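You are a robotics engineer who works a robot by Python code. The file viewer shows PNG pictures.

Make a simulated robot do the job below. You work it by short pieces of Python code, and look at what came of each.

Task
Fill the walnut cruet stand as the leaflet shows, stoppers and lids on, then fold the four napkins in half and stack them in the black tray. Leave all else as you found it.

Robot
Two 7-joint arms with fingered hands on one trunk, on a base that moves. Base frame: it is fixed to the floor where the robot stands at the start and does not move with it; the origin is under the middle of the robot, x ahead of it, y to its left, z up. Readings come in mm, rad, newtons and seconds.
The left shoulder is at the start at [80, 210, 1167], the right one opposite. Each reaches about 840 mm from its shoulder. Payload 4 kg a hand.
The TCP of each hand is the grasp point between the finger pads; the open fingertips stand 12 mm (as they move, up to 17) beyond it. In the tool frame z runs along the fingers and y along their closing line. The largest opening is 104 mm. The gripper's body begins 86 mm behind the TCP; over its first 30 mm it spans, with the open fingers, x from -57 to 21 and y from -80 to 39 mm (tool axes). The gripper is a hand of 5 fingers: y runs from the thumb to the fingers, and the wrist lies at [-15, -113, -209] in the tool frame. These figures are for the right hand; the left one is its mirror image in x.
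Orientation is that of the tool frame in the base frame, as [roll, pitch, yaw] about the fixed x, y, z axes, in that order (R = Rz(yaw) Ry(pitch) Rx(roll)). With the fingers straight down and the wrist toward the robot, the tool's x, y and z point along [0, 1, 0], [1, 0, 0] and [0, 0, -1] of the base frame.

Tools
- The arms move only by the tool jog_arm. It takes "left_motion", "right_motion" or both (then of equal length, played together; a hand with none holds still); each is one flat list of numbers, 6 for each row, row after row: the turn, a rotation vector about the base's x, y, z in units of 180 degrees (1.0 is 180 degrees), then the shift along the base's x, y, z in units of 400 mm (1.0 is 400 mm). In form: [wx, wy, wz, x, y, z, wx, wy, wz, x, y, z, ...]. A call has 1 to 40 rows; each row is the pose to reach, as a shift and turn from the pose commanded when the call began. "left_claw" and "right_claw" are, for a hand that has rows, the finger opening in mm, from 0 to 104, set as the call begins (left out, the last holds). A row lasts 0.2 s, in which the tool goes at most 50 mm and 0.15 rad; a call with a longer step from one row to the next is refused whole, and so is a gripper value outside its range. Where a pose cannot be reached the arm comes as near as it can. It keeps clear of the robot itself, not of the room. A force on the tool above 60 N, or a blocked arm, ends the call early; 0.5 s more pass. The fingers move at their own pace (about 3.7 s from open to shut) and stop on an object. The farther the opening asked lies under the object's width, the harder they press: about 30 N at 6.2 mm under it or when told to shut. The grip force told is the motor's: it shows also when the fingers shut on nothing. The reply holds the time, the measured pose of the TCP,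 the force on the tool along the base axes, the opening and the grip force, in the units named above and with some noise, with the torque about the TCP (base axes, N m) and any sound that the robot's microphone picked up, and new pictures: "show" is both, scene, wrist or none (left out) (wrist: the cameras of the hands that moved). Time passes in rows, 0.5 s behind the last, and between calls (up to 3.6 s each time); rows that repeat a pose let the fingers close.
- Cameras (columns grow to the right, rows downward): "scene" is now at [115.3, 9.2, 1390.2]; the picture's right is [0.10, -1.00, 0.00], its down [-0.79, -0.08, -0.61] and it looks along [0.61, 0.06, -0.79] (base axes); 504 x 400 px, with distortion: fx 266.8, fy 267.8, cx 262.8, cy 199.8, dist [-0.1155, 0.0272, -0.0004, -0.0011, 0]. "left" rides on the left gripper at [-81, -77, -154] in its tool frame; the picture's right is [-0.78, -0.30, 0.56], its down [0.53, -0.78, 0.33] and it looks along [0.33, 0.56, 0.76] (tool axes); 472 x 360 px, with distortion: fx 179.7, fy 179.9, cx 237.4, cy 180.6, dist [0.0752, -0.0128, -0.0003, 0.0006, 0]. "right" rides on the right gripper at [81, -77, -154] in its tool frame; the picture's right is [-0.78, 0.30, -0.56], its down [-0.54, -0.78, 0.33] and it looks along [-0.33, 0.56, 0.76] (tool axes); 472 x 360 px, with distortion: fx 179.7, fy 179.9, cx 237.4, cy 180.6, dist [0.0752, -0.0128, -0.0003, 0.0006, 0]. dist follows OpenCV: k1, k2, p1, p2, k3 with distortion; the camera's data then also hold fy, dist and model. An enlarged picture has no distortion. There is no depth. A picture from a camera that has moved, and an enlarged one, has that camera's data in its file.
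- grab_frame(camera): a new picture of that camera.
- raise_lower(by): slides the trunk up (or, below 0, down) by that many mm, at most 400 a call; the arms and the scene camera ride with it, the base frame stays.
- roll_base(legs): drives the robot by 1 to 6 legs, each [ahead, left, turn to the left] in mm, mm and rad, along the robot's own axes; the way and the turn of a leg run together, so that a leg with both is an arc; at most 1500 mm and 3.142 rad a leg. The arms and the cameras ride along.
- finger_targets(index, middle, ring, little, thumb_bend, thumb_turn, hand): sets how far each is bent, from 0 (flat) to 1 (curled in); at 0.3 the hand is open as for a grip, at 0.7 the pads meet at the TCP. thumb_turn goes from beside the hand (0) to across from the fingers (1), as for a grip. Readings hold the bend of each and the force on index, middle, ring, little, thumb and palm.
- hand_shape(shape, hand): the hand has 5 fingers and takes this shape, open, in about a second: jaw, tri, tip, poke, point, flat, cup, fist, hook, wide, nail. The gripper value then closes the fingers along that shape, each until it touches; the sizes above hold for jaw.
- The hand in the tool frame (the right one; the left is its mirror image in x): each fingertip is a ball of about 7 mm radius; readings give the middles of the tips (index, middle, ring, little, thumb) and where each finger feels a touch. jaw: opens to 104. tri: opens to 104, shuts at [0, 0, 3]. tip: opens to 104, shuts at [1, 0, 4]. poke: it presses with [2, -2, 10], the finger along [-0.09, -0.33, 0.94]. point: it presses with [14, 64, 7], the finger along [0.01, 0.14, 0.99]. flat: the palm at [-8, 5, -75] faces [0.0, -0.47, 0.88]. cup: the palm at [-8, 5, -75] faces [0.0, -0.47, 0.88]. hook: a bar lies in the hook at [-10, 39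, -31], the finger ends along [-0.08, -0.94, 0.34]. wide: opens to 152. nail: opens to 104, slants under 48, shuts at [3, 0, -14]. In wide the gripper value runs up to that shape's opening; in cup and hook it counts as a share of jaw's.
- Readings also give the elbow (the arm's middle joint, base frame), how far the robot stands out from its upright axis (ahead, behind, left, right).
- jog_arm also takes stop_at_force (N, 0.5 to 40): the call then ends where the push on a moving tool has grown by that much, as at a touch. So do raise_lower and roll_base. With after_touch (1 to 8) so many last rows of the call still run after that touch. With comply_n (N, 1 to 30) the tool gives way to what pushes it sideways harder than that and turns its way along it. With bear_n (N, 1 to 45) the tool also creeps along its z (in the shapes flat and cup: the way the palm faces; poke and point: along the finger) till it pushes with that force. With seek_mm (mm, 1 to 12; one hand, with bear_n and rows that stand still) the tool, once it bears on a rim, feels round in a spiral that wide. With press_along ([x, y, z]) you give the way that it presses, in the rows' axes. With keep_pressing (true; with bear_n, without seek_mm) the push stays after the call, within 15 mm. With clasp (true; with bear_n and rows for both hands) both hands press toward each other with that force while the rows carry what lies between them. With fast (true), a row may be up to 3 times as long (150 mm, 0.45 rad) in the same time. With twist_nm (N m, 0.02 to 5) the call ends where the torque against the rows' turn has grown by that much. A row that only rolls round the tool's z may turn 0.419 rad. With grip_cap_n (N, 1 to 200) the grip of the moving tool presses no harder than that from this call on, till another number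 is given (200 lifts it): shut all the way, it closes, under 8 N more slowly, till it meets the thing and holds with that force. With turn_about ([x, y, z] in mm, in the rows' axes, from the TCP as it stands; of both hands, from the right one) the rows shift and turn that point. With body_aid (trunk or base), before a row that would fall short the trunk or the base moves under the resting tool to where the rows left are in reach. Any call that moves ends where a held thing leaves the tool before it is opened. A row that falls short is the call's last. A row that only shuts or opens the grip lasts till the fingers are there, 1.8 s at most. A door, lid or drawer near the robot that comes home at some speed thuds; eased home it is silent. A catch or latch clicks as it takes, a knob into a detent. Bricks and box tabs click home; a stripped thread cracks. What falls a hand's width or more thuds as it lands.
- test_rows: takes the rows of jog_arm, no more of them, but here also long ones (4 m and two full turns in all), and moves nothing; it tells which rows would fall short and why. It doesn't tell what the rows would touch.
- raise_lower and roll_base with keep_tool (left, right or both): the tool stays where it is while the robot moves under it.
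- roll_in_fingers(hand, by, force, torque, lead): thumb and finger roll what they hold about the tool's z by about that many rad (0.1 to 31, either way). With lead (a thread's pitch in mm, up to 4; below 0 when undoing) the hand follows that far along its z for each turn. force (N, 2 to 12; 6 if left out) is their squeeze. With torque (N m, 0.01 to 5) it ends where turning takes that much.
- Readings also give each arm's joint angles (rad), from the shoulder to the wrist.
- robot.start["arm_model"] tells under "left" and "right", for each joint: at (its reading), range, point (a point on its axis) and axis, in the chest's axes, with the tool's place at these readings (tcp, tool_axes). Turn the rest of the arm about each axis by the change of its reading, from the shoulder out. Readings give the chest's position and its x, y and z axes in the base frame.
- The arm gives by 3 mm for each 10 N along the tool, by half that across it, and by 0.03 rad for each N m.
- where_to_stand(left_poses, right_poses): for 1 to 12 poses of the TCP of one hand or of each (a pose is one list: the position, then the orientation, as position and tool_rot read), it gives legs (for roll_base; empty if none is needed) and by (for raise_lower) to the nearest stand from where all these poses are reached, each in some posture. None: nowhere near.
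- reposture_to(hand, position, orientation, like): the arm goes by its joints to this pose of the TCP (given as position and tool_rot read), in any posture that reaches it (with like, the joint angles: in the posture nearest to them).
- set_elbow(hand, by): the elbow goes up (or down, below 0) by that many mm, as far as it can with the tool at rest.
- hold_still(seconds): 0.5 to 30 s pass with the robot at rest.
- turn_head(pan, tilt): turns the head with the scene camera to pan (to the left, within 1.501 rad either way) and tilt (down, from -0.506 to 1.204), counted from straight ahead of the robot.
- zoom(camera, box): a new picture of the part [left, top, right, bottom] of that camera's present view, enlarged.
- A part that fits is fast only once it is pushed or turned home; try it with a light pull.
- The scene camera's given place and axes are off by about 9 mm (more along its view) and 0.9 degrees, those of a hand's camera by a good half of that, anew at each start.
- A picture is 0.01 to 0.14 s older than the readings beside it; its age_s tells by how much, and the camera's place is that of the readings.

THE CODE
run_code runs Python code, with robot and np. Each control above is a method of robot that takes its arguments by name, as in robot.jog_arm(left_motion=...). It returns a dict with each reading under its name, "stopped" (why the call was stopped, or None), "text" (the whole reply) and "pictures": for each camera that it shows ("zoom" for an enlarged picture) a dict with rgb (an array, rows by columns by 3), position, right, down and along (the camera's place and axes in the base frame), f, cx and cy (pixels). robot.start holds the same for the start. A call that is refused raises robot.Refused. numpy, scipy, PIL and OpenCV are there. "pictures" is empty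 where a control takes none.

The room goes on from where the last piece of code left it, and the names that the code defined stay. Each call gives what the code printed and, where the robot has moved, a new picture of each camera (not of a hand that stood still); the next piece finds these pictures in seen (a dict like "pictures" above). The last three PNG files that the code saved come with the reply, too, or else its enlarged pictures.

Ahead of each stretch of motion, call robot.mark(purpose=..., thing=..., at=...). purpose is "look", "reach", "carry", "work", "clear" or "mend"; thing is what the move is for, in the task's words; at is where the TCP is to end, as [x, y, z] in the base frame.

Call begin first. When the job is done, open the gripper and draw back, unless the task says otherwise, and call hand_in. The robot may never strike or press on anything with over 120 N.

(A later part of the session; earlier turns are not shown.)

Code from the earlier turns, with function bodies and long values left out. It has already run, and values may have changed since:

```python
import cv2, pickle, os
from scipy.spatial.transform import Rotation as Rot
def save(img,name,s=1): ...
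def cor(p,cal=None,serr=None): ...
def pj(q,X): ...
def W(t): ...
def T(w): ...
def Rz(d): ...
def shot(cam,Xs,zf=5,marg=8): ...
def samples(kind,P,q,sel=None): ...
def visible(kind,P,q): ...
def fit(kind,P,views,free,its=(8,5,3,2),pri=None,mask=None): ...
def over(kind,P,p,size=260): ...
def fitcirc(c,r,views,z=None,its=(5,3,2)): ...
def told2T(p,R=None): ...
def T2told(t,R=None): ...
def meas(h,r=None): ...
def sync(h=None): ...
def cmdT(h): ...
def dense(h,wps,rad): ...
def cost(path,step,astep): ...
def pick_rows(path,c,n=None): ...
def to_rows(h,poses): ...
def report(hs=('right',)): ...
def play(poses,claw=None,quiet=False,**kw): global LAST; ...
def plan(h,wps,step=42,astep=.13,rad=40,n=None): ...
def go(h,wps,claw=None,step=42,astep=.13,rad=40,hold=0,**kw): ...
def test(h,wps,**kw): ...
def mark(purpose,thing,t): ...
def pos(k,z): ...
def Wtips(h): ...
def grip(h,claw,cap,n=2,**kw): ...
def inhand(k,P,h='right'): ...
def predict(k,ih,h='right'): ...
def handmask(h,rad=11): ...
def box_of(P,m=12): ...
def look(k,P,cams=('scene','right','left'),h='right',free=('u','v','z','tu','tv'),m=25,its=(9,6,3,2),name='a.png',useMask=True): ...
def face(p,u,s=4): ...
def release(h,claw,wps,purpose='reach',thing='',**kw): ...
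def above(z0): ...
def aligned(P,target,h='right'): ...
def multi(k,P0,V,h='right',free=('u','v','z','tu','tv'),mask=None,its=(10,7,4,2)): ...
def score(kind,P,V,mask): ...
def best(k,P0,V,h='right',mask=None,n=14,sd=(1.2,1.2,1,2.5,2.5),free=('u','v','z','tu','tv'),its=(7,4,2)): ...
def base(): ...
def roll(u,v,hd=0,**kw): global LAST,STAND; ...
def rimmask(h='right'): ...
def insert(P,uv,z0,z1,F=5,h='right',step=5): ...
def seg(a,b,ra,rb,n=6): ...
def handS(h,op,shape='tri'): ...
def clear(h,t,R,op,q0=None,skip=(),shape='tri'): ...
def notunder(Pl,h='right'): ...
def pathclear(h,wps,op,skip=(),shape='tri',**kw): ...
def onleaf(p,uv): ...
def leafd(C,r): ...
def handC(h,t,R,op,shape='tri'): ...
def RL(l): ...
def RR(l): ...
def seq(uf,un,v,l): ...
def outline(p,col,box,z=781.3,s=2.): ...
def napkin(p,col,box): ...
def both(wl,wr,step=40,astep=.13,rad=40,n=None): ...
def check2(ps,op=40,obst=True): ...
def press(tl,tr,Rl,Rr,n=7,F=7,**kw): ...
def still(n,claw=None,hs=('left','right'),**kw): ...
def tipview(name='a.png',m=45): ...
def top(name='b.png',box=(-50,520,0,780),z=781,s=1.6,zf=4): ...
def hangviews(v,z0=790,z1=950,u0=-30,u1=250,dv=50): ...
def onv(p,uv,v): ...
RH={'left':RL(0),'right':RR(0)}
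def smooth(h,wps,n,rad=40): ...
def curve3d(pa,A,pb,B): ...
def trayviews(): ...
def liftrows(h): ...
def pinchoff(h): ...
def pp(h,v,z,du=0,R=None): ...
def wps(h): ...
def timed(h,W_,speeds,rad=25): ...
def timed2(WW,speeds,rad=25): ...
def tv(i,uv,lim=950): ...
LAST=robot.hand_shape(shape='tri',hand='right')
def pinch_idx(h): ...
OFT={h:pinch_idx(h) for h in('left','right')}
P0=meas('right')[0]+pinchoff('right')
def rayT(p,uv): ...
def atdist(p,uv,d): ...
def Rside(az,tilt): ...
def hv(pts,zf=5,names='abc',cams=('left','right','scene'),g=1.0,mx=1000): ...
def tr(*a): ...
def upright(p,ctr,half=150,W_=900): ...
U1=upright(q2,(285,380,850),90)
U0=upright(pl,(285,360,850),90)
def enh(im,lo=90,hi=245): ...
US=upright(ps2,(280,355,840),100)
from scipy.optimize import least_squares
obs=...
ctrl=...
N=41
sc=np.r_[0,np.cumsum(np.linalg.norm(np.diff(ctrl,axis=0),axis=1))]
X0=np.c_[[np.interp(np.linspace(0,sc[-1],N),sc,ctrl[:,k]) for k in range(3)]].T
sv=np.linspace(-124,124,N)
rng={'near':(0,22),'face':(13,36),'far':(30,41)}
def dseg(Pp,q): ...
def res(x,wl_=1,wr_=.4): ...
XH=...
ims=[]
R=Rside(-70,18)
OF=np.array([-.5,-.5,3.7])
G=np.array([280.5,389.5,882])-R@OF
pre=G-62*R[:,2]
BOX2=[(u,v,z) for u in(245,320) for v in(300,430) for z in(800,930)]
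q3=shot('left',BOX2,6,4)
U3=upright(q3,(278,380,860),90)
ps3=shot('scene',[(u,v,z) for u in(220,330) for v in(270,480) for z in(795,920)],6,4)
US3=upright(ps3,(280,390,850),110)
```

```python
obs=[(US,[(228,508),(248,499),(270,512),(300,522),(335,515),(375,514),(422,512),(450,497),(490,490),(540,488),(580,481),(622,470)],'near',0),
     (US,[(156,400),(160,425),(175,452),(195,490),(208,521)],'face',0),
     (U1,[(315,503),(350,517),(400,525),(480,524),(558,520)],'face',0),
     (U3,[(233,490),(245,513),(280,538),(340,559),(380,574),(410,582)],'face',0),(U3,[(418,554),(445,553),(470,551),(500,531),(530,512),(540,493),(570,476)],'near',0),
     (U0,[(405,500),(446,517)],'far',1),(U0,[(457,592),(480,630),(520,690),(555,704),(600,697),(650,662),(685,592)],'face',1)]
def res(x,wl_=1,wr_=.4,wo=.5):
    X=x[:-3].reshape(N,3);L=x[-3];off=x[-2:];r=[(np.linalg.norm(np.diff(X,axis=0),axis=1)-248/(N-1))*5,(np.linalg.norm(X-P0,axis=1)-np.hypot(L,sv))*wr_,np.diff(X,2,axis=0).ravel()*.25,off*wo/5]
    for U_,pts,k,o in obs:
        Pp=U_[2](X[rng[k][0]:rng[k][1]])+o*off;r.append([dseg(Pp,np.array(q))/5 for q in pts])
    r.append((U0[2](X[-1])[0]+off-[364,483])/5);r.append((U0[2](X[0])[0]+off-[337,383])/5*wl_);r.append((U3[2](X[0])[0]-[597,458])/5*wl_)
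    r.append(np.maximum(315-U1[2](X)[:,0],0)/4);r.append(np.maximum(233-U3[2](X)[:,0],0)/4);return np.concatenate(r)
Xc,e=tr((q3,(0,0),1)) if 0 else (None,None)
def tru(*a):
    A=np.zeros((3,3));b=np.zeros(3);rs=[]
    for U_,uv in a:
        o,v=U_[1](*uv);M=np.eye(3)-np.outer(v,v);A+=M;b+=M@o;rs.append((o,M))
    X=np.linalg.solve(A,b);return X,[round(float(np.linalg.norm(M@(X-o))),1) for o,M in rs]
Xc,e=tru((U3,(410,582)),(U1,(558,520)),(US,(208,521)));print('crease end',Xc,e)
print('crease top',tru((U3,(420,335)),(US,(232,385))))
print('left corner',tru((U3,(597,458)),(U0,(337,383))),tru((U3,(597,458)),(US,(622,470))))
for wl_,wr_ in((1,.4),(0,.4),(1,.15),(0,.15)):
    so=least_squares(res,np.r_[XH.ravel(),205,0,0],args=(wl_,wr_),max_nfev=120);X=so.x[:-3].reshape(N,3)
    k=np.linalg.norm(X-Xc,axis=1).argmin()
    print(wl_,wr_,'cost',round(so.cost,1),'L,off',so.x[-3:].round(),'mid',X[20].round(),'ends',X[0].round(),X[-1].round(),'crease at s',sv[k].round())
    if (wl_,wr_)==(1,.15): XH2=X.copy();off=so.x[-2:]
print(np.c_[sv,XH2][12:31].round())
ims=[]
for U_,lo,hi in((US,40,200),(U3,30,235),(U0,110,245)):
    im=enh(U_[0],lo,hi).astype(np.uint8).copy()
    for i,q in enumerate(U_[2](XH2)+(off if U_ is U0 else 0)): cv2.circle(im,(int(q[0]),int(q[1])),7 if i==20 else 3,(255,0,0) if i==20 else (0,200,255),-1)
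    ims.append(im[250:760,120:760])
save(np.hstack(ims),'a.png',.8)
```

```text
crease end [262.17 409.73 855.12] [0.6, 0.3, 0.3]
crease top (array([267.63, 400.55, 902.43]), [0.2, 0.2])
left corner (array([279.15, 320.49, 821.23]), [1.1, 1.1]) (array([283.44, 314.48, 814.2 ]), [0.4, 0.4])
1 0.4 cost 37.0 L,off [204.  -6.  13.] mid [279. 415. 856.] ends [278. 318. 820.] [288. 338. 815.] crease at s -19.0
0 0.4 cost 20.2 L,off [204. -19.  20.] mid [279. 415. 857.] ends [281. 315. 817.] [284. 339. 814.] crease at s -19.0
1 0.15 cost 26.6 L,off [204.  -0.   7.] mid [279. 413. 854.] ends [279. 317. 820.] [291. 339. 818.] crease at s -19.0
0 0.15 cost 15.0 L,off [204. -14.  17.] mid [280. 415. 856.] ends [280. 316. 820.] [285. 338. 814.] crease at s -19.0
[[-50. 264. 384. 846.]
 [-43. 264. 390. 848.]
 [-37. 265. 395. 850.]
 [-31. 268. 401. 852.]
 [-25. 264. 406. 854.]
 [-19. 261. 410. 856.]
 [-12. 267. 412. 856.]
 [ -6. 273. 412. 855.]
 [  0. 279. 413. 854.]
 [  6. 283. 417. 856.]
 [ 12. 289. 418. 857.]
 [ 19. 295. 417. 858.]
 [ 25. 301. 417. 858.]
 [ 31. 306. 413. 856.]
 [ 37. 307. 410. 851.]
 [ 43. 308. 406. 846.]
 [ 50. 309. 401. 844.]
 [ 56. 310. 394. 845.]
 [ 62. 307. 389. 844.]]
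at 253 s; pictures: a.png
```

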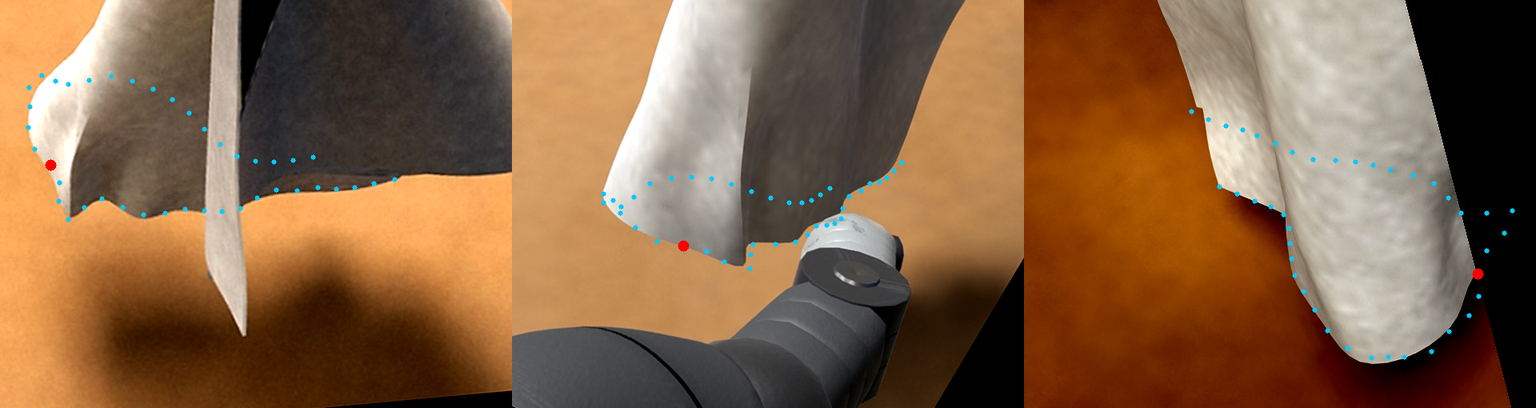

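```python
G=np.array([285.5,391.5,882.5])-R@OF
mark('mend','white napkin',G)
play({'left':smooth('left',[(G-35*R[:,2],R),(G,R)],7,10)},claw=62)
q4=shot('left',BOX2,6,4);U4=upright(q4,(280,395,875),70);save(enh(U4[0],30,235),'a.png')
ps4=shot('scene',[(u,v,z) for u in(220,340) for v in(300,460) for z in(810,920)],6,4);US4=upright(ps4,(283,392,878),75);save(enh(US4[0],30,215),'c.png')
t,Rr_=meas('left');print([np.round(t+Rr_@np.array(f)) for f in LAST['left_fingertips']])
```

```text
left t 255.1 at [285.26 394.58 882.7 ] off cmd [ 0.55 -0.54 -0.47] [-0.02 -0.01 -0.21] F [2.9, -1.6, -0.9] M [-0.37, -0.16, -0.42] open 62.0 grip 0.0 [0.0, 0.0, 0.1, 0.0, 0.0, 0.1] 
   q [1.449, -0.887, -0.653, 1.943, 0.918, -1.164, -0.475] elbow [-112.  363. 1021.] stopped None
  >> left joints allow a turn about the tool's z of [3.316, -1.571]
[array([324., 401., 890.]), array([322., 406., 874.]), array([258., 449., 875.]), array([254., 458., 868.]), array([250., 379., 882.])]
at 255 s; pictures: scene, left, a.png, c.png
```

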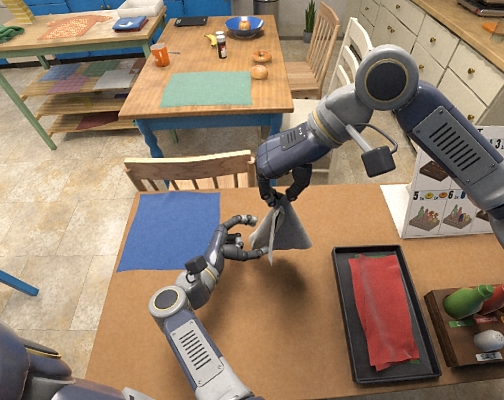

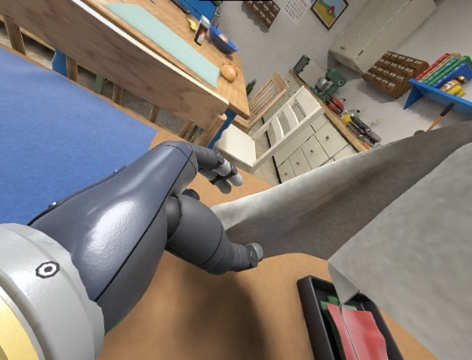

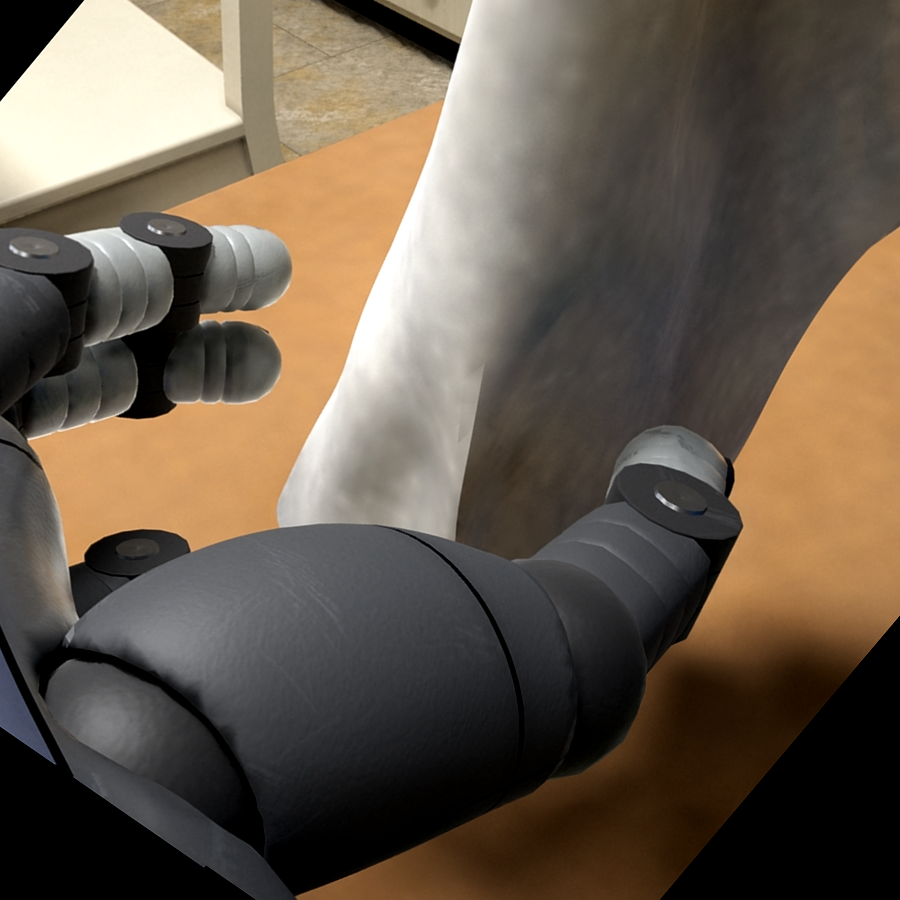

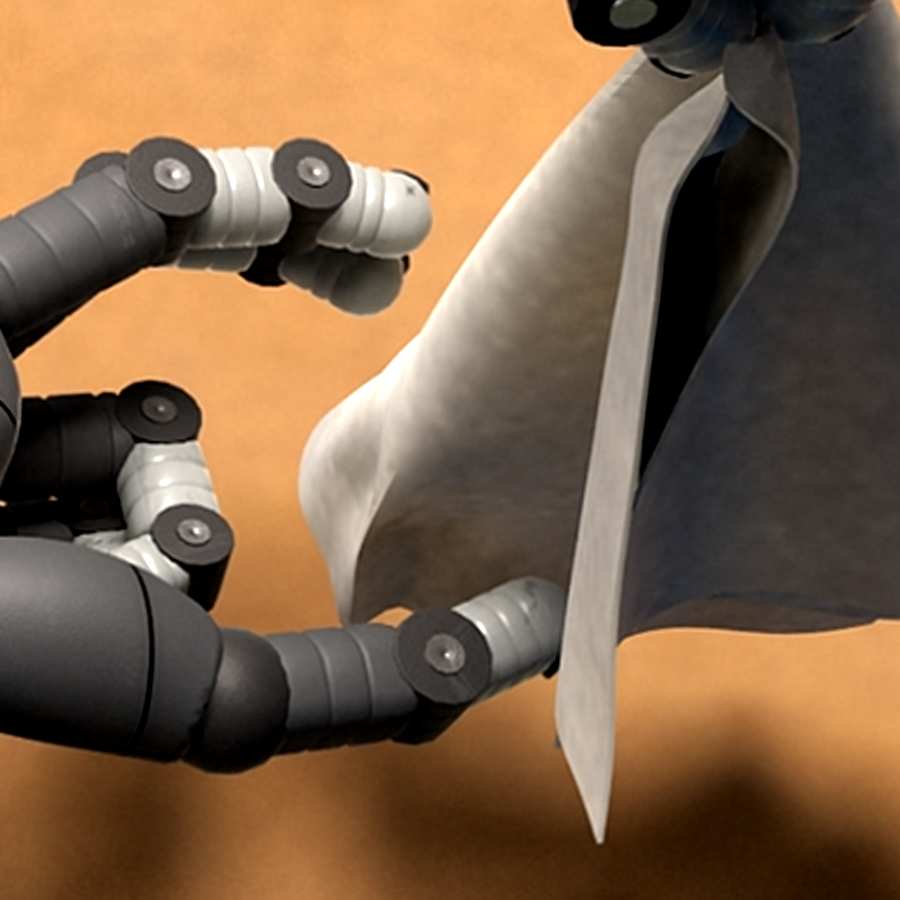

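```python
mark('mend','white napkin',G)
play({'left':[(G+R[:,1]*-1.5,R)]*12},claw=0,grip_cap_n=12)
print(LAST['left_fingertips'],LAST['left_gripper_width'])
q4=shot('left',BOX2,6,4);U4=upright(q4,(280,385,870),80);save(enh(U4[0],30,235),'a.png')
ps4=shot('scene',[(u,v,z) for u in(220,340) for v in(290,460) for z in(800,920)],6,4);US4=upright(ps4,(283,382,870),85);save(enh(US4[0],30,215),'c.png')
```

```text
left t 258.0 at [283.24 394.61 882.6 ] off cmd [-0.07  0.   -0.57] [-0.05  0.09 -0.19] F [0.1, -0.8, -1.0] M [-0.36, -0.32, -0.27] open 0.0 grip 12.1 [0.0, 0.0, 0.1, 0.0, 0.0, 0.0] 
   q [1.442, -0.89, -0.644, 1.946, 0.923, -1.164, -0.478] elbow [-113.  363. 1022.] stopped None
  >> left_mean force [0.31, -0.69, -1.18]
  >> right_mean force [2.06, 1.88, 0.33]
  >> left joints allow a turn about the tool's z of [3.316, -1.571]
[[-8.5, 1.7, 4.3], [8.2, 3.9, 4.7], [24.5, -7.0, -56.5], [36.0, -8.1, -63.3], [0.9, -9.0, 3.9]] 0.0
at 259 s; pictures: scene, left, a.png, c.png
```

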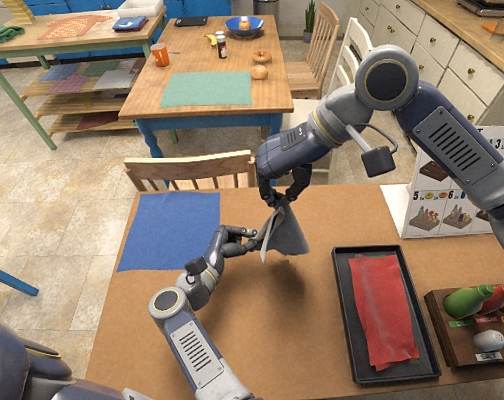

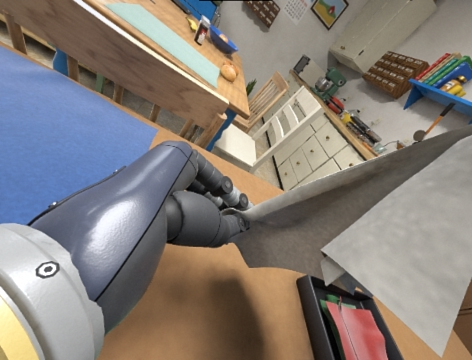

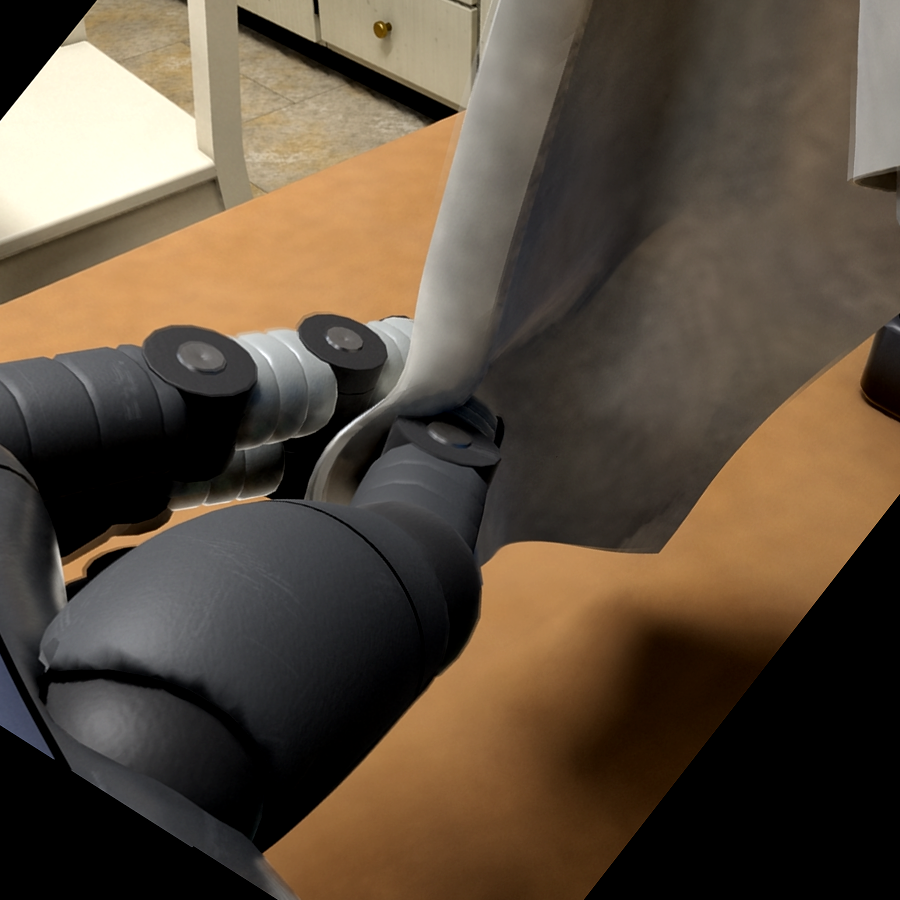

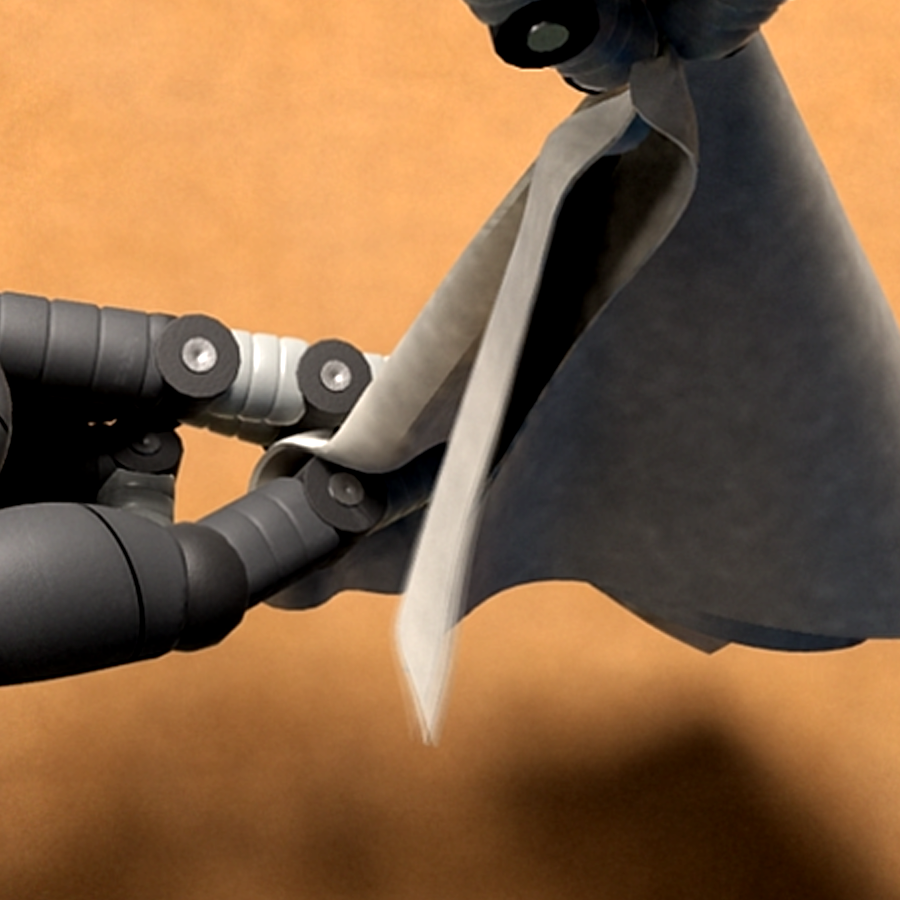

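```python
sync()
OFW={}
for h in('left','right'):
    t=np.array(LAST[h+'_fingertips']);OFW[h]=((t[0]+t[1])/2+t[4])/2
print(OFW)
(tl,Rl0),(tr_,Rr0)=cmdT('left'),cmdT('right')
pl0,pr0=tl+Rl0@OFW['left'],tr_+Rr0@OFW['right'];d0=pl0-pr0;print(pl0,pr0,np.linalg.norm(d0))
def slerpR(A,B,f): return Rot.from_rotvec(Rot.from_matrix(B@A.T).as_rotvec()*f).as_matrix()@A
pr1=np.array([150,325,965.]);d1=np.array([167,0,-26.]);n=26
ps={'left':[],'right':[]}
w=np.minimum(1,np.minimum(np.arange(n)+.7,n-np.arange(n)-.4)/3.5)
for s in np.cumsum(w)/w.sum():
    e0,e1=d0/np.linalg.norm(d0),d1/np.linalg.norm(d1);an=np.arccos(e0@e1);e=(np.sin((1-s)*an)*e0+np.sin(s*an)*e1)/np.sin(an)
    Ld=np.linalg.norm(d0)+(np.linalg.norm(d1)-np.linalg.norm(d0))*min(1,s*4)
    pr_=pr0+(pr1-pr0)*np.array([s*s,s,s*s]);Rl_=slerpR(Rl0,RH['left'],s)
    ps['right'].append((pr_-RH['right']@OFW['right'],RH['right']));ps['left'].append((pr_+e*Ld-Rl_@OFW['left'],Rl_))
print(np.array([p[0] for p in ps['left']])[::3].round())
check2(ps,op=0)
```

```text
{'left': array([ 0.37, -3.1 ,  4.2 ]), 'right': array([ 1.5 , -2.6 ,  2.23])}
[281.63 389.91 880.95] [ 253.64  353.93 1049.88] 174.97208801030308
[[285. 394. 883.]
 [305. 389. 890.]
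 [326. 380. 900.]
 [341. 371. 908.]
 [351. 362. 916.]
 [352. 351. 925.]
 [347. 341. 933.]
 [333. 330. 939.]
 [318. 322. 943.]]
hand-hand [113, 109, 104, 97, 91, 84, 78, 73, 69, 65, 61, 58, 55, 53, 51, 47, 43, 39, 36, 34, 33, 33, 33, 34, 34, 35] 
room {'gb': 110, 'rb': 123, 'oj': 187, 'yj': 224, 'pep': 203, 'salt': 173, 'leaf': 267}
left hand would fall short: row 10, 11, 12, 13, 14, 15, 16, 17 (row 10: joint 1 at its end (1 is at the shoulder); short by 7.0 mm and 0.105 rad; another posture of the arm reaches the last pose; with body_aid the robot looks for a place from which the rows are in reach)
at 260 s; pictures: scene
```

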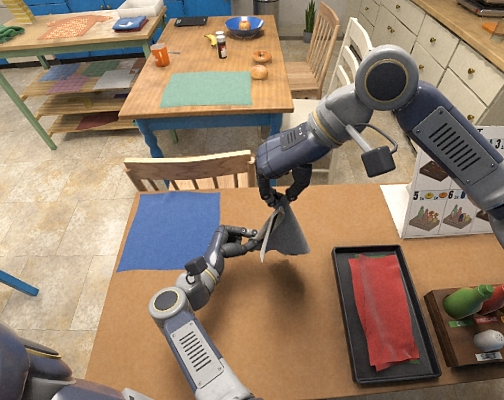

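```python
print([(j['range'] if isinstance(j,dict) else j) for j in robot.start['arm_model']['left']['joints']] if 'joints' in robot.start['arm_model']['left'] else robot.start['arm_model']['left'])
def swing(yawx,pr1,n=30,ub=0,sy=.3,vb=0):
    ps={'left':[],'right':[]}
    w=np.minimum(1,np.minimum(np.arange(n)+.7,n-np.arange(n)-.4)/3.5)
    for s in np.cumsum(w)/w.sum():
        az=-70+(-20-yawx)*min(1,s/sy)+yawx*max(0,(s-sy)/(1-sy));f=max(0,(s-.1)/.9)
        Rl_=slerpR(Rside(az,18),Rz(az+90)@RH['left'],f)
        e0,e1=d0/np.linalg.norm(d0),d1/np.linalg.norm(d1);an=np.arccos(e0@e1);e=(np.sin((1-f)*an)*e0+np.sin(f*an)*e1)/np.sin(an)
        Ld=np.linalg.norm(d0)+(np.linalg.norm(d1)-np.linalg.norm(d0))*min(1,s*4)
        pr_=pr0+(pr1-pr0)*np.array([s*s,s,s*s])+np.sin(np.pi*s)*np.array([ub,vb,0])
        ps['right'].append((pr_-RH['right']@OFW['right'],RH['right']));ps['left'].append((pr_+e*Ld-Rl_@OFW['left'],Rl_))
    return ps
for yx,ub,vb in((0,0,0),(15,0,0),(30,0,0),(15,40,0),(15,0,60),(30,40,60)):
    ps=swing(yx,pr1,ub=ub,vb=vb);print(yx,ub,vb,robot.test_rows(left_motion=to_rows('left',ps['left']),right_motion=to_rows('right',ps['right']))['text'][:330])
```

```text
{'at': [1.26711, 0.80372, -1.26449, 2.27853, 0.6545, -1.70274, 0.54053], 'range': [[-1.8675, 1.8675], [-1.15192, 2.16421], [-2.56563, 2.56563], [0.03491, 2.56563], [-2.86234, 2.86234], [-2.00713, 2.00713], [-3.00197, 3.00197]], 'point': [[77.2, 209.0, 70.4], [77.4, 209.0, 0.4], [96.9, 270.9, -61.9], [123.0, 417.0, -211.8], [164.4, 358.5, -144.9], [286.3, 254.1, -19.0], [328.5, 254.0, -74.9]], 'axis': [[-0.0023, -0.0008, 1.0], [0.9543, -0.299, 0.0019], [-0.2168, -0.6876, 0.693], [0.0914, -0.7211, -0.6868], [-0.5976, 0.512, -0.6171], [-0.4124, -0.8562, -0.3111], [-0.603, 0.0006, 0.7978]], 'slides': [False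, False, False, False, False, False, False], 'tcp': [400.0, 239.0, -228.1], 'tool_axes': [[0.0023, 1.0, 0.0009], [1.0, -0.0023, 0.0015], [0.0015, 0.0009, -1.0]]}
0 0 0 every row is in reach
left fingertips at the last pose, as now bent (base frame): [[795.0, 606.0, 940.0], [817.0, 608.0, 938.0], [828.0, 615.0, 1009.0], [839.0, 619.0, 1014.0], [805.0, 615.0, 939.0]]
right fingertips at the last pose, as now bent (base frame): [[631.0, 591.0, 965.0], [648.0, 585.0, 963.0], [665.0, 586.0, 1032.0]
15 0 0 every row is in reach
left fingertips at the last pose, as now bent (base frame): [[795.0, 606.0, 940.0], [817.0, 608.0, 938.0], [828.0, 615.0, 1009.0], [839.0, 619.0, 1014.0], [805.0, 615.0, 939.0]]
right fingertips at the last pose, as now bent (base frame): [[631.0, 591.0, 965.0], [648.0, 585.0, 963.0], [665.0, 586.0, 1032.0]
30 0 0 every row is in reach
left fingertips at the last pose, as now bent (base frame): [[795.0, 606.0, 940.0], [817.0, 608.0, 938.0], [828.0, 615.0, 1009.0], [839.0, 619.0, 1014.0], [805.0, 615.0, 939.0]]
right fingertips at the last pose, as now bent (base frame): [[631.0, 591.0, 965.0], [648.0, 585.0, 963.0], [665.0, 586.0, 1032.0]
15 40 0 every row is in reach
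left fingertips at the last pose, as now bent (base frame): [[795.0, 606.0, 940.0], [817.0, 608.0, 938.0], [828.0, 615.0, 1009.0], [839.0, 619.0, 1014.0], [805.0, 615.0, 939.0]]
right fingertips at the last pose, as now bent (base frame): [[631.0, 591.0, 965.0], [648.0, 585.0, 963.0], [665.0, 586.0, 1032.0]
15 0 60 every row is in reach
left fingertips at the last pose, as now bent (base frame): [[795.0, 606.0, 940.0], [817.0, 608.0, 938.0], [828.0, 615.0, 1009.0], [839.0, 619.0, 1014.0], [805.0, 615.0, 939.0]]
right fingertips at the last pose, as now bent (base frame): [[631.0, 591.0, 965.0], [648.0, 585.0, 963.0], [665.0, 586.0, 1032.0]
30 40 60 every row is in reach
left fingertips at the last pose, as now bent (base frame): [[795.0, 606.0, 940.0], [817.0, 608.0, 938.0], [828.0, 615.0, 1009.0], [839.0, 619.0, 1014.0], [805.0, 615.0, 939.0]]
right fingertips at the last pose, as now bent (base frame): [[631.0, 591.0, 965.0], [648.0, 585.0, 963.0], [665.0, 586.0, 1032.0]
at 260 s; pictures: scene
```

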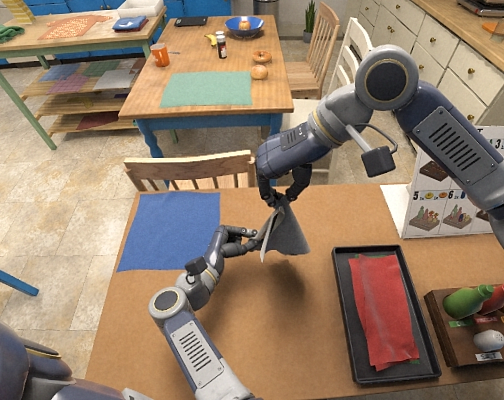

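```python
ps=swing(12,pr1,n=32);check2(ps,op=0)
mark('mend','white napkin',ps['left'][-1][0])
play(ps)
print(LAST['left_fingertips'][:2],LAST['left_fingertips'][4])
V5=hangviews(325,z0=815,z1=975,u0=105,u1=375,dv=55)
```

```text
hand-hand [114, 115, 116, 118, 116, 112, 109, 107, 107, 106, 103, 99, 95, 92, 87, 82, 77, 73, 69, 64, 60, 56, 51, 48, 44, 42, 41, 38, 36, 35, 35, 35] 
room {'gb': 110, 'rb': 123, 'oj': 187, 'yj': 224, 'pep': 203, 'salt': 173, 'leaf': 267}
every row is in reach

left t 267.2 at [317.25 322.3  943.  ] off cmd [ 0.62  0.4  -0.2 ] [-0.32 -0.11  0.11] F [1.2, -0.5, 0.4] M [0.19, 0.11, -0.05] open 0.0 grip 11.3 [0.1, 0.0, 0.0, 0.0, 0.0, 0.0] 
   q [0.473, 1.152, -1.288, 1.543, 1.428, -1.234, -0.494] elbow [ 212.  702. 1072.] stopped None
right t 267.2 at [150.67 327.81 967.2 ] off cmd [-0.83  0.21 -0.02] [-0.09  0.11  0.37] F [1.6, 0.4, 1.2] M [-0.02, 0.12, 0.19] open 1.7 grip 17.9 [0.0, 0.2, 0.0, 0.0, 0.1, 0.0] 
   q [0.745, 1.08, -1.37, 2.103, 1.504, -1.391, -0.445] elbow [  57.  -37. 1054.] stopped None
  >> left joints allow a turn about the tool's z of [2.443, -1.745]
  >> right joints allow a turn about the tool's z of [2.618, -3.142]
[[-8.6, -0.4, 2.8], [12.8, 0.4, 5.0]] [2.0, -6.9, 2.5]
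at 268 s; pictures: scene, right, left, a.png, b.png, c.png
```

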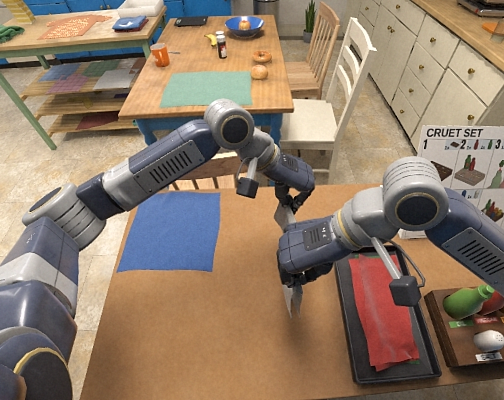

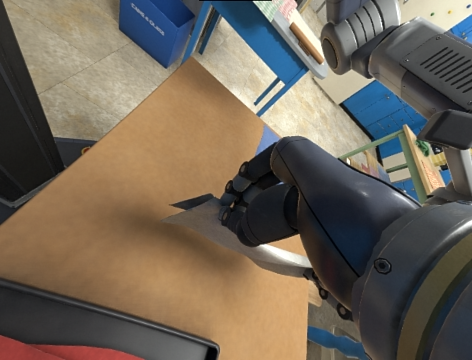

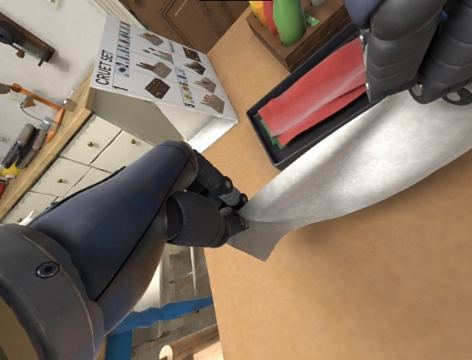

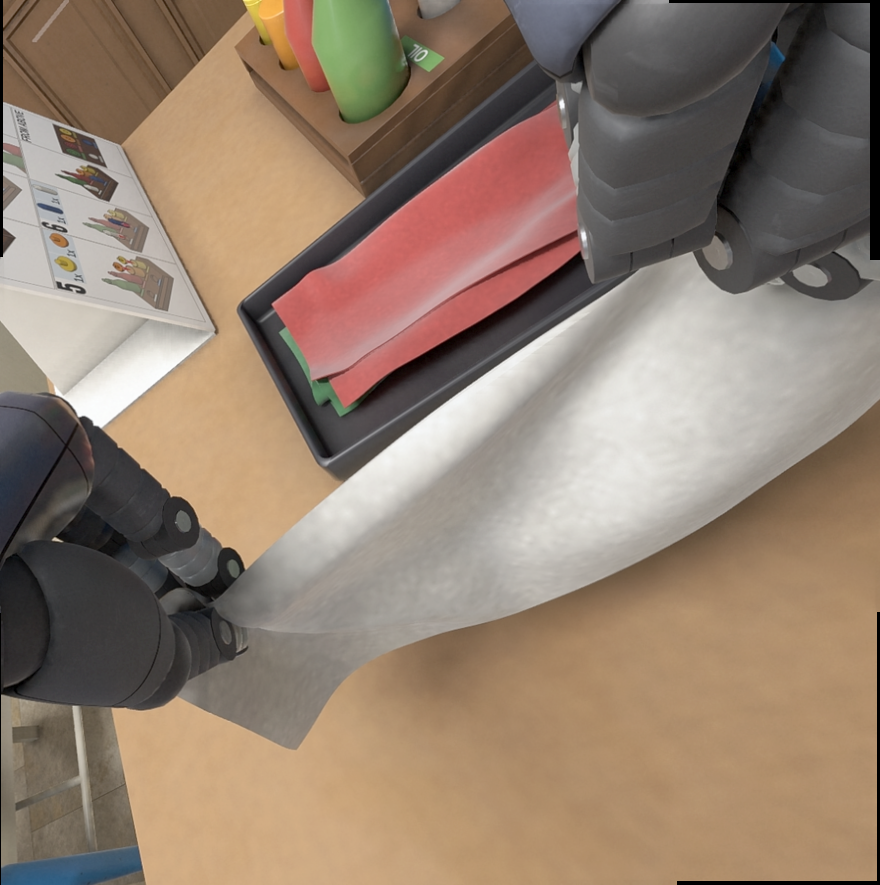

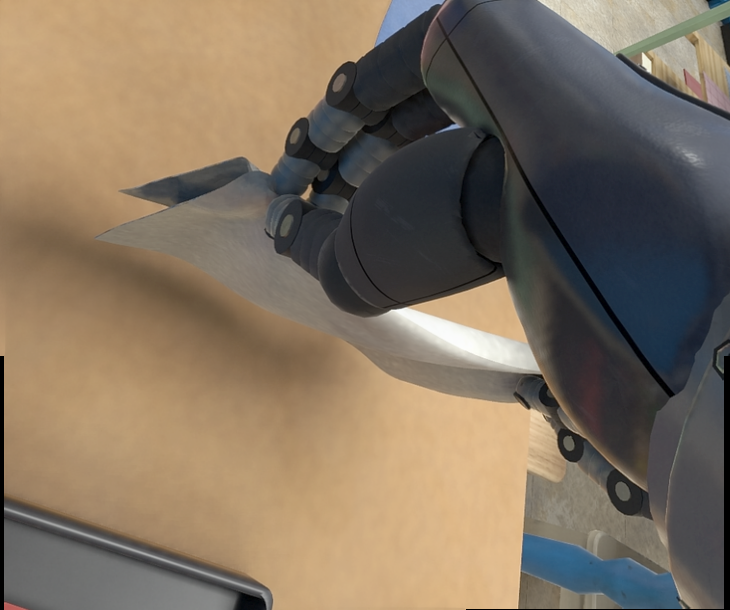

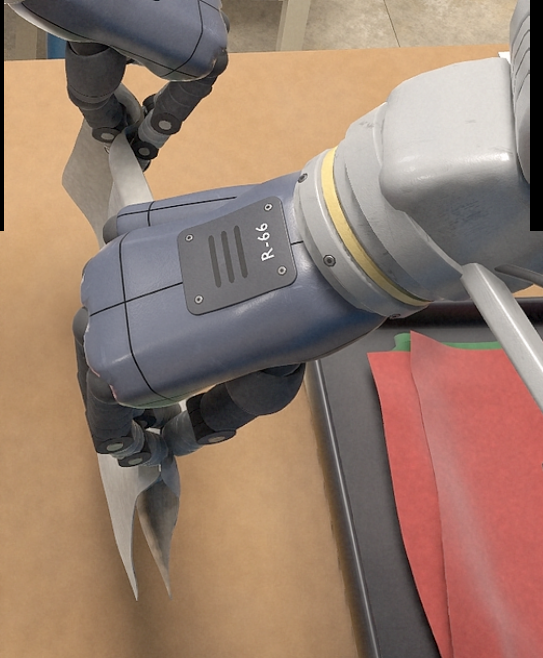

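```python
a,b,c=V5
sa,sb,sc_=[min(1,1000/max(p['rgb'].shape)) for p in V5];print(sa,sb,sc_)
print('near left corner',tr((b,(119,190),sb),(c,(137,600),sc_)))
print('near right corner',tr((b,(96,238),sb),(c,(170,597),sc_)))
print('far left corner',tr((a,(297,749),sa),(c,(62,180),sc_)))
for h in('left','right'):
    t=np.array(LAST[h+'_fingertips']);OFW[h]=((t[0]+t[1])/2+t[4])/2;print(h,meas(h)[0]+meas(h)[1]@OFW[h])
# right half's hem as seen by the right camera, cut with planes v=const
for uv in[(160,250),(220,285),(300,322),(352,345),(390,378),(450,394),(512,403)]:
    o,v=rayT(b,np.array(uv)/sb);print(uv,[np.round(o+v*(vv-o[1])/v[1]) for vv in(315,330)])
for uv in[(340,685),(370,660),(450,630),(560,596),(700,525),(800,455),(878,400)]:
    o,v=rayT(a,np.array(uv)/sa);print('L',uv,[np.round(o+v*(vv-o[1])/v[1]) for vv in(335,350)])
print('red far crease corner',tr((a,(272,305),sa),(c,(412,335),sc_))[0], 'red top free corner',tr((a,(312,380),sa),(c,(410,333),sc_)),'red bottom free corner',tr((a,(343,407),sa),(c,(369,352),sc_)))
```

```text
1 1 1
near left corner (array([105.19, 334.94, 867.39]), [np.float64(0.2), np.float64(0.2)])
near right corner (array([110.07, 316.38, 847.4 ]), [np.float64(0.1), np.float64(0.1)])
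far left corner (array([341.99, 358.43, 867.92]), [np.float64(1.9), np.float64(1.9)])
left [319.3  325.73 939.78]
right [149.18 325.2  964.98]
(160, 250) [array([132., 315., 883.]), array([144., 330., 831.])]
(220, 285) [array([166., 315., 878.]), array([185., 330., 825.])]
(300, 322) [array([208., 315., 885.]), array([236., 330., 834.])]
(352, 345) [array([236., 315., 892.]), array([271., 330., 842.])]
(390, 378) [array([280., 315., 872.]), array([324., 330., 817.])]
(450, 394) [array([300., 315., 897.]), array([349., 330., 848.])]
(512, 403) [array([308., 315., 930.]), array([358., 330., 888.])]
L (340, 685) [array([325., 335., 827.]), array([305., 350., 891.])]
L (370, 660) [array([302., 335., 844.]), array([287., 350., 903.])]
L (450, 630) [array([266., 335., 829.]), array([260., 350., 892.])]
L (560, 596) [array([218., 335., 795.]), array([223., 350., 866.])]
L (700, 525) [array([158., 335., 802.]), array([177., 350., 871.])]
L (800, 455) [array([128., 335., 833.]), array([155., 350., 895.])]
L (878, 400) [array([111., 335., 852.]), array([141., 350., 909.])]
red far crease corner [240.97 170.02 888.72] red top free corner (array([262.2 , 148.52, 812.24]), [np.float64(0.3), np.float64(0.3)]) red bottom free corner (array([255.72, 172.15, 799.97]), [np.float64(0.3), np.float64(0.3)])
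at 268 s; pictures: none, as the robot has not moved
```

```python
def RX(deg): return Rot.from_euler('x',deg,degrees=True).as_matrix()
UW={'left':228,'right':59}
def lay(h,v,z,al,th,du=0):
    "crease point (v,z); al: sheet's slant, th: hand's tilt (fingers toward -v)"
    R=RX(-th)@RH[h];p=np.array([UW[h]+du,v,z],float)
    if h=='left': p+=26*np.array([0,-np.sin(np.radians(al)),-np.cos(np.radians(al))])
    return (p-R@OFW[h],R)
A={h:[lay(h,190,962,5,th*.5,20),lay(h,75,958,15,th),lay(h,42,940,18,th)] for h,th in(('left',32),('right',18))}
psA={h:smooth(h,A[h],16,50) for h in A}
print([round(float(np.linalg.norm(a[0]+a[1]@OFW['left']-b[0]-b[1]@OFW['right']))) for a,b in zip(psA['left'],psA['right'])])
check2(psA,op=0)
```

```text
[171, 170, 170, 170, 170, 170, 170, 170, 171, 171, 171, 171, 171, 171, 171, 171]
hand-hand [35, 36, 37, 39, 40, 42, 44, 46, 48, 51, 54, 57, 59, 59, 58, 58] 
room {'gb': 70, 'rb': 121, 'oj': 184, 'yj': 221, 'pep': 199, 'salt': 103, 'leaf': 120}
every row is in reach
at 272 s; pictures: scene
```

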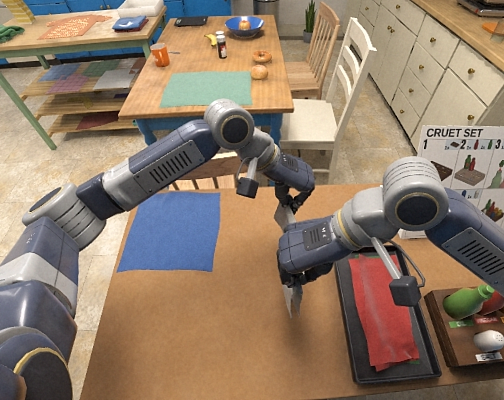

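```python
mark('carry','white napkin',psA['right'][-1][0])
play(psA)
print(LAST['left_fingertips'][:2],LAST['left_fingertips'][4])
V6=hangviews(45,z0=790,z1=950,u0=0,u1=280,dv=55)
```

```text
left t 276.4 at [226.68  33.09 919.2 ] off cmd [ 0.73  0.35 -0.61] [-0.12 -0.23 -0.06] F [-0.7, 1.1, -1.1] M [-0.29, -0.23, 0.06] open 0.0 grip 11.9 [0.1, 0.0, 0.0, 0.0, 0.1, 0.1] 
   q [-0.187, 0.923, -1.19, 1.178, 1.306, -0.457, -0.513] elbow [ 190.  538. 1011.] stopped None
right t 276.4 at [ 60.41  45.86 941.6 ] off cmd [-0.09  0.7   0.29] [0.09 0.17 0.2 ] F [-1.2, -0.1, 0.1] M [-0.07, -0.05, -0.12] open 1.7 grip 17.2 [0.0, 0.1, 0.1, 0.0, 0.0, 0.1] 
   q [1.745, 1.211, -1.478, 2.173, 1.644, -1.758, -1.26] elbow [-200.  -82. 1091.] stopped None
  >> left joints allow a turn about the tool's z of [0.0, 0.0]
  >> right joints allow a turn about the tool's z of [0.349, -3.316]
[[-8.6, -0.4, 2.8], [12.8, 0.4, 5.0]] [2.0, -6.9, 2.5]
at 277 s; pictures: scene, right, left, a.png, b.png, c.png
```

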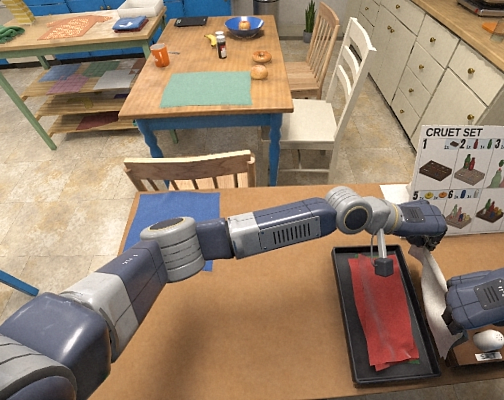

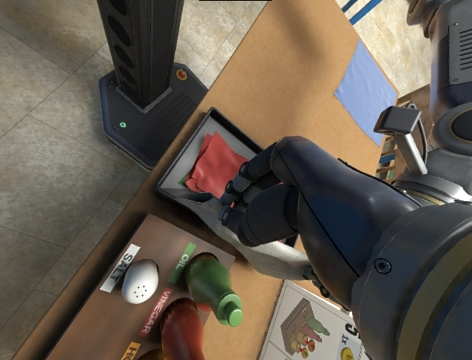

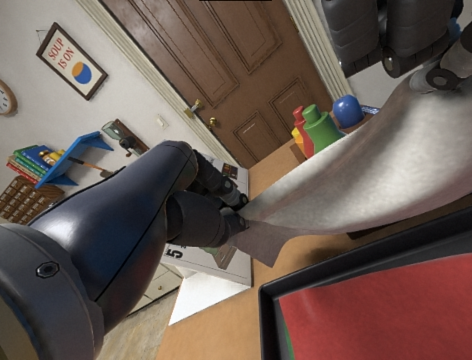

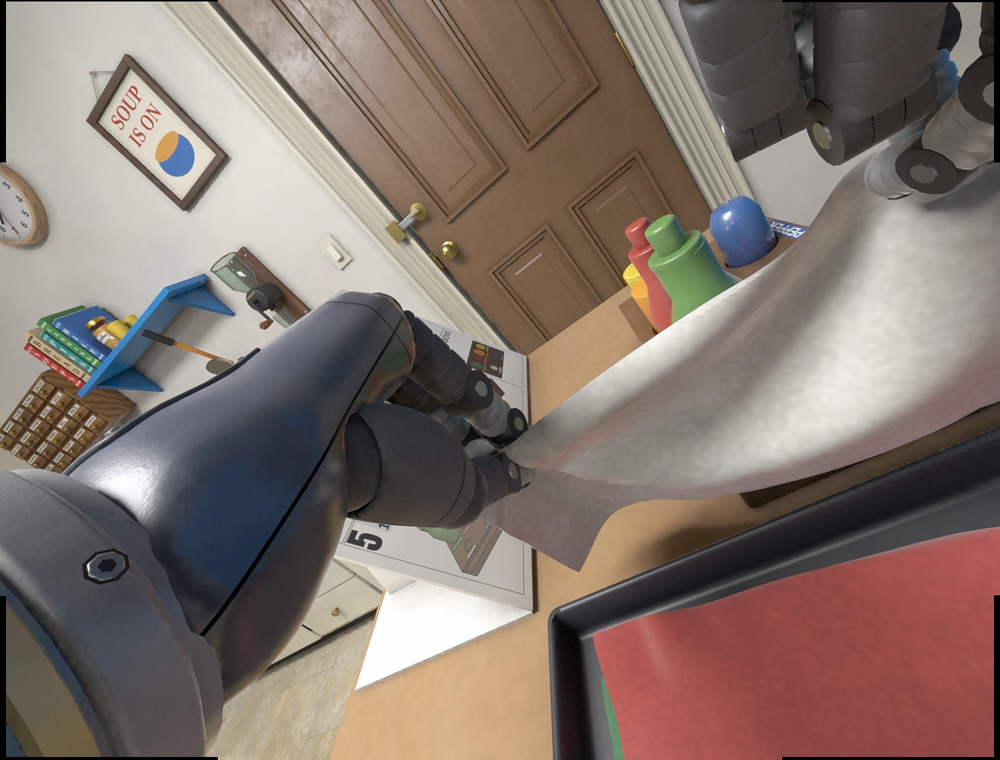

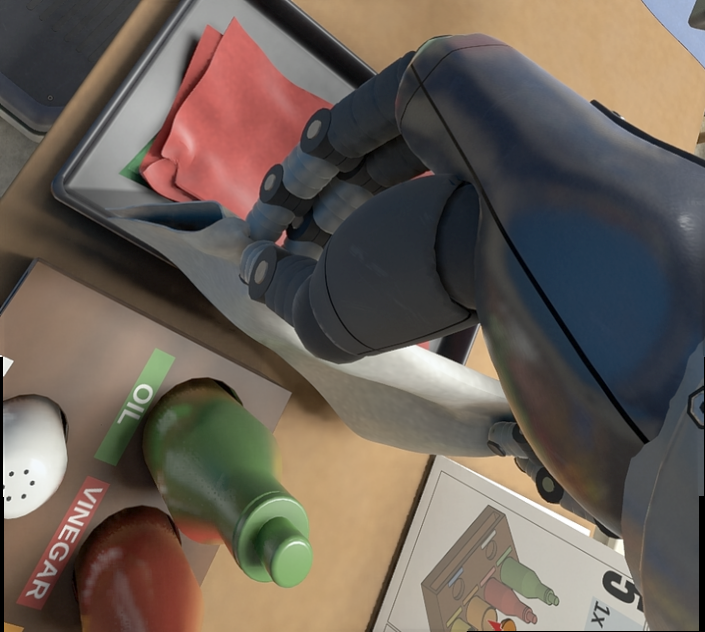

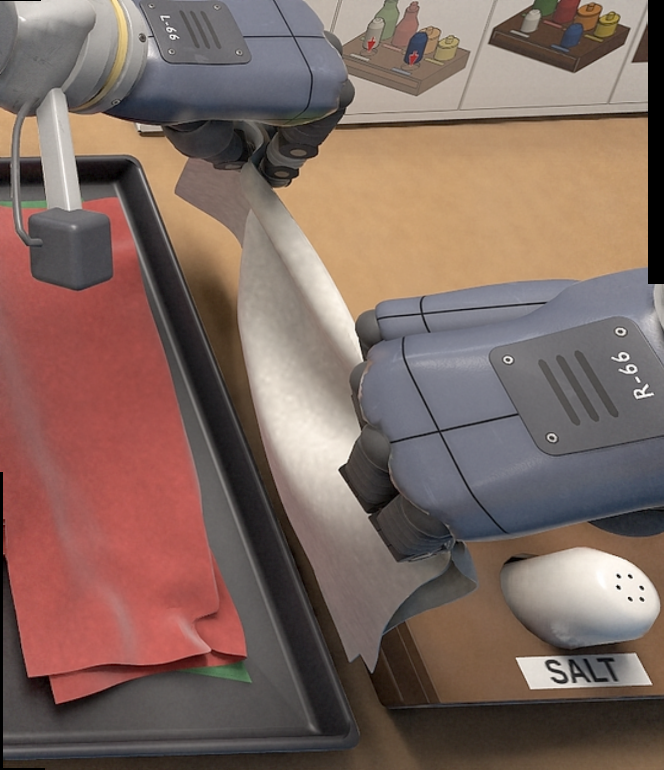

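```python
a,b,c=V6
sa,sb,sc_=[min(1,1000/max(p['rgb'].shape)) for p in V6];print(sa,sb,sc_)
print('far left corner',tr((a,(580,570),sa),(c,(176,192),sc_)))
for ub in((106,212),(112,217)):
  for uc in((348,660),(372,672)): print('near',ub,uc,tr((b,ub,sb),(c,uc,sc_)))
cur=np.array([(243,248),(238,300),(245,370),(262,440),(290,530),(320,600),(348,660)],float)/sc_
def cut(p,uv,q,poly):
    o,v=rayT(p,uv);best=None
    for d in np.arange(60,500,1.):
        X=o+v*d;e=dseg(poly,pj(cor(q),W(X[None]))[0])
        if best is None or e<best[0]: best=(e,X)
    return best
for uv in[(610,517),(650,500),(720,497),(800,478),(900,445),(998,400)]:
    e,X=cut(a,np.array(uv)/sa,c,cur);print(uv,round(e,1),X.round())
for uv in[(190,275),(240,325),(300,370),(360,432),(420,452)]:
    o,v=rayT(b,np.array(uv)/sb);print('right half',uv,[np.round(o+v*(zz-o[2])/v[2]) for zz in(825,845)])
```

```text
0.7457121551081283 1 1
far left corner (array([254.05,  20.98, 817.26]), [np.float64(1.0), np.float64(1.0)])
near (106, 212) (348, 660) (array([ 16.79,  35.49, 825.55]), [np.float64(1.3), np.float64(1.3)])
near (106, 212) (372, 672) (array([ 13.37,  34.69, 838.63]), [np.float64(0.8), np.float64(0.8)])
near (112, 217) (348, 660) (array([ 18.73,  34.97, 825.07]), [np.float64(0.6), np.float64(0.6)])
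near (112, 217) (372, 672) (array([ 15.21,  34.23, 838.38]), [np.float64(2.6), np.float64(2.6)])
(610, 517) 13.2 [229. -12. 811.]
(650, 500) 0.2 [192.  22. 845.]
(720, 497) 0.0 [163.  27. 832.]
(800, 478) 0.0 [129.  35. 831.]
(900, 445) 0.0 [ 92.  39. 831.]
(998, 400) 0.1 [ 66.  51. 847.]
right half (190, 275) [array([ 70.,  29., 825.]), array([ 64.,  28., 845.])]
right half (240, 325) [array([109.,  19., 825.]), array([101.,  18., 845.])]
right half (300, 370) [array([155.,  13., 825.]), array([144.,  13., 845.])]
right half (360, 432) [array([211.,  -2., 825.]), array([195.,  -1., 845.])]
right half (420, 452) [array([260.,   3., 825.]), array([241.,   4., 845.])]
at 277 s; pictures: none, as the robot has not moved
```

```python
UW={'left':231,'right':62}
B={'right':[lay('right',v,z,0,th) for v,z,th in((30,925,16),(29,902,16),(40,897,16),(68,884,18),(108,862,18),(144,838,18),(165,825,18))],
   'left':[lay('left',v,z,al,th) for v,z,al,th in((42,929,18,32),(42,915,18,32),(50,905,25,32),(72,887,38,32),(108,863,55,33),(144,841,72,34),(165,831,88,35))]}
def bywp(W_,ns):
    out={}
    for h,wps in W_.items():
        a=cmdT(h);out[h]=[]
        for b_,n in zip(wps,ns):
            out[h]+=[(a[0]+(b_[0]-a[0])*f,slerpR(a[1],b_[1],f)) for f in np.arange(1,n+1)/n];a=b_
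    return out
psB=bywp(B,[2,2,1,3,4,4,3])
print([round(float(np.linalg.norm(a[0]+a[1]@OFW['left']-b[0]-b[1]@OFW['right']))) for a,b in zip(psB['left'],psB['right'])])
check2(psB,op=0)
```

```text
[171, 170, 170, 169, 170, 170, 170, 170, 170, 171, 171, 171, 171, 171, 171, 171, 171, 171, 171]
hand-hand [65, 72, 72, 72, 67, 63, 59, 54, 53, 51, 49, 47, 47, 46, 46, 45, 45, 46, 46] 
room {'gb': 48, 'rb': 107, 'oj': 162, 'yj': 228, 'pep': 195, 'salt': 74, 'leaf': 102}
every row is in reach
at 277 s; pictures: scene
```

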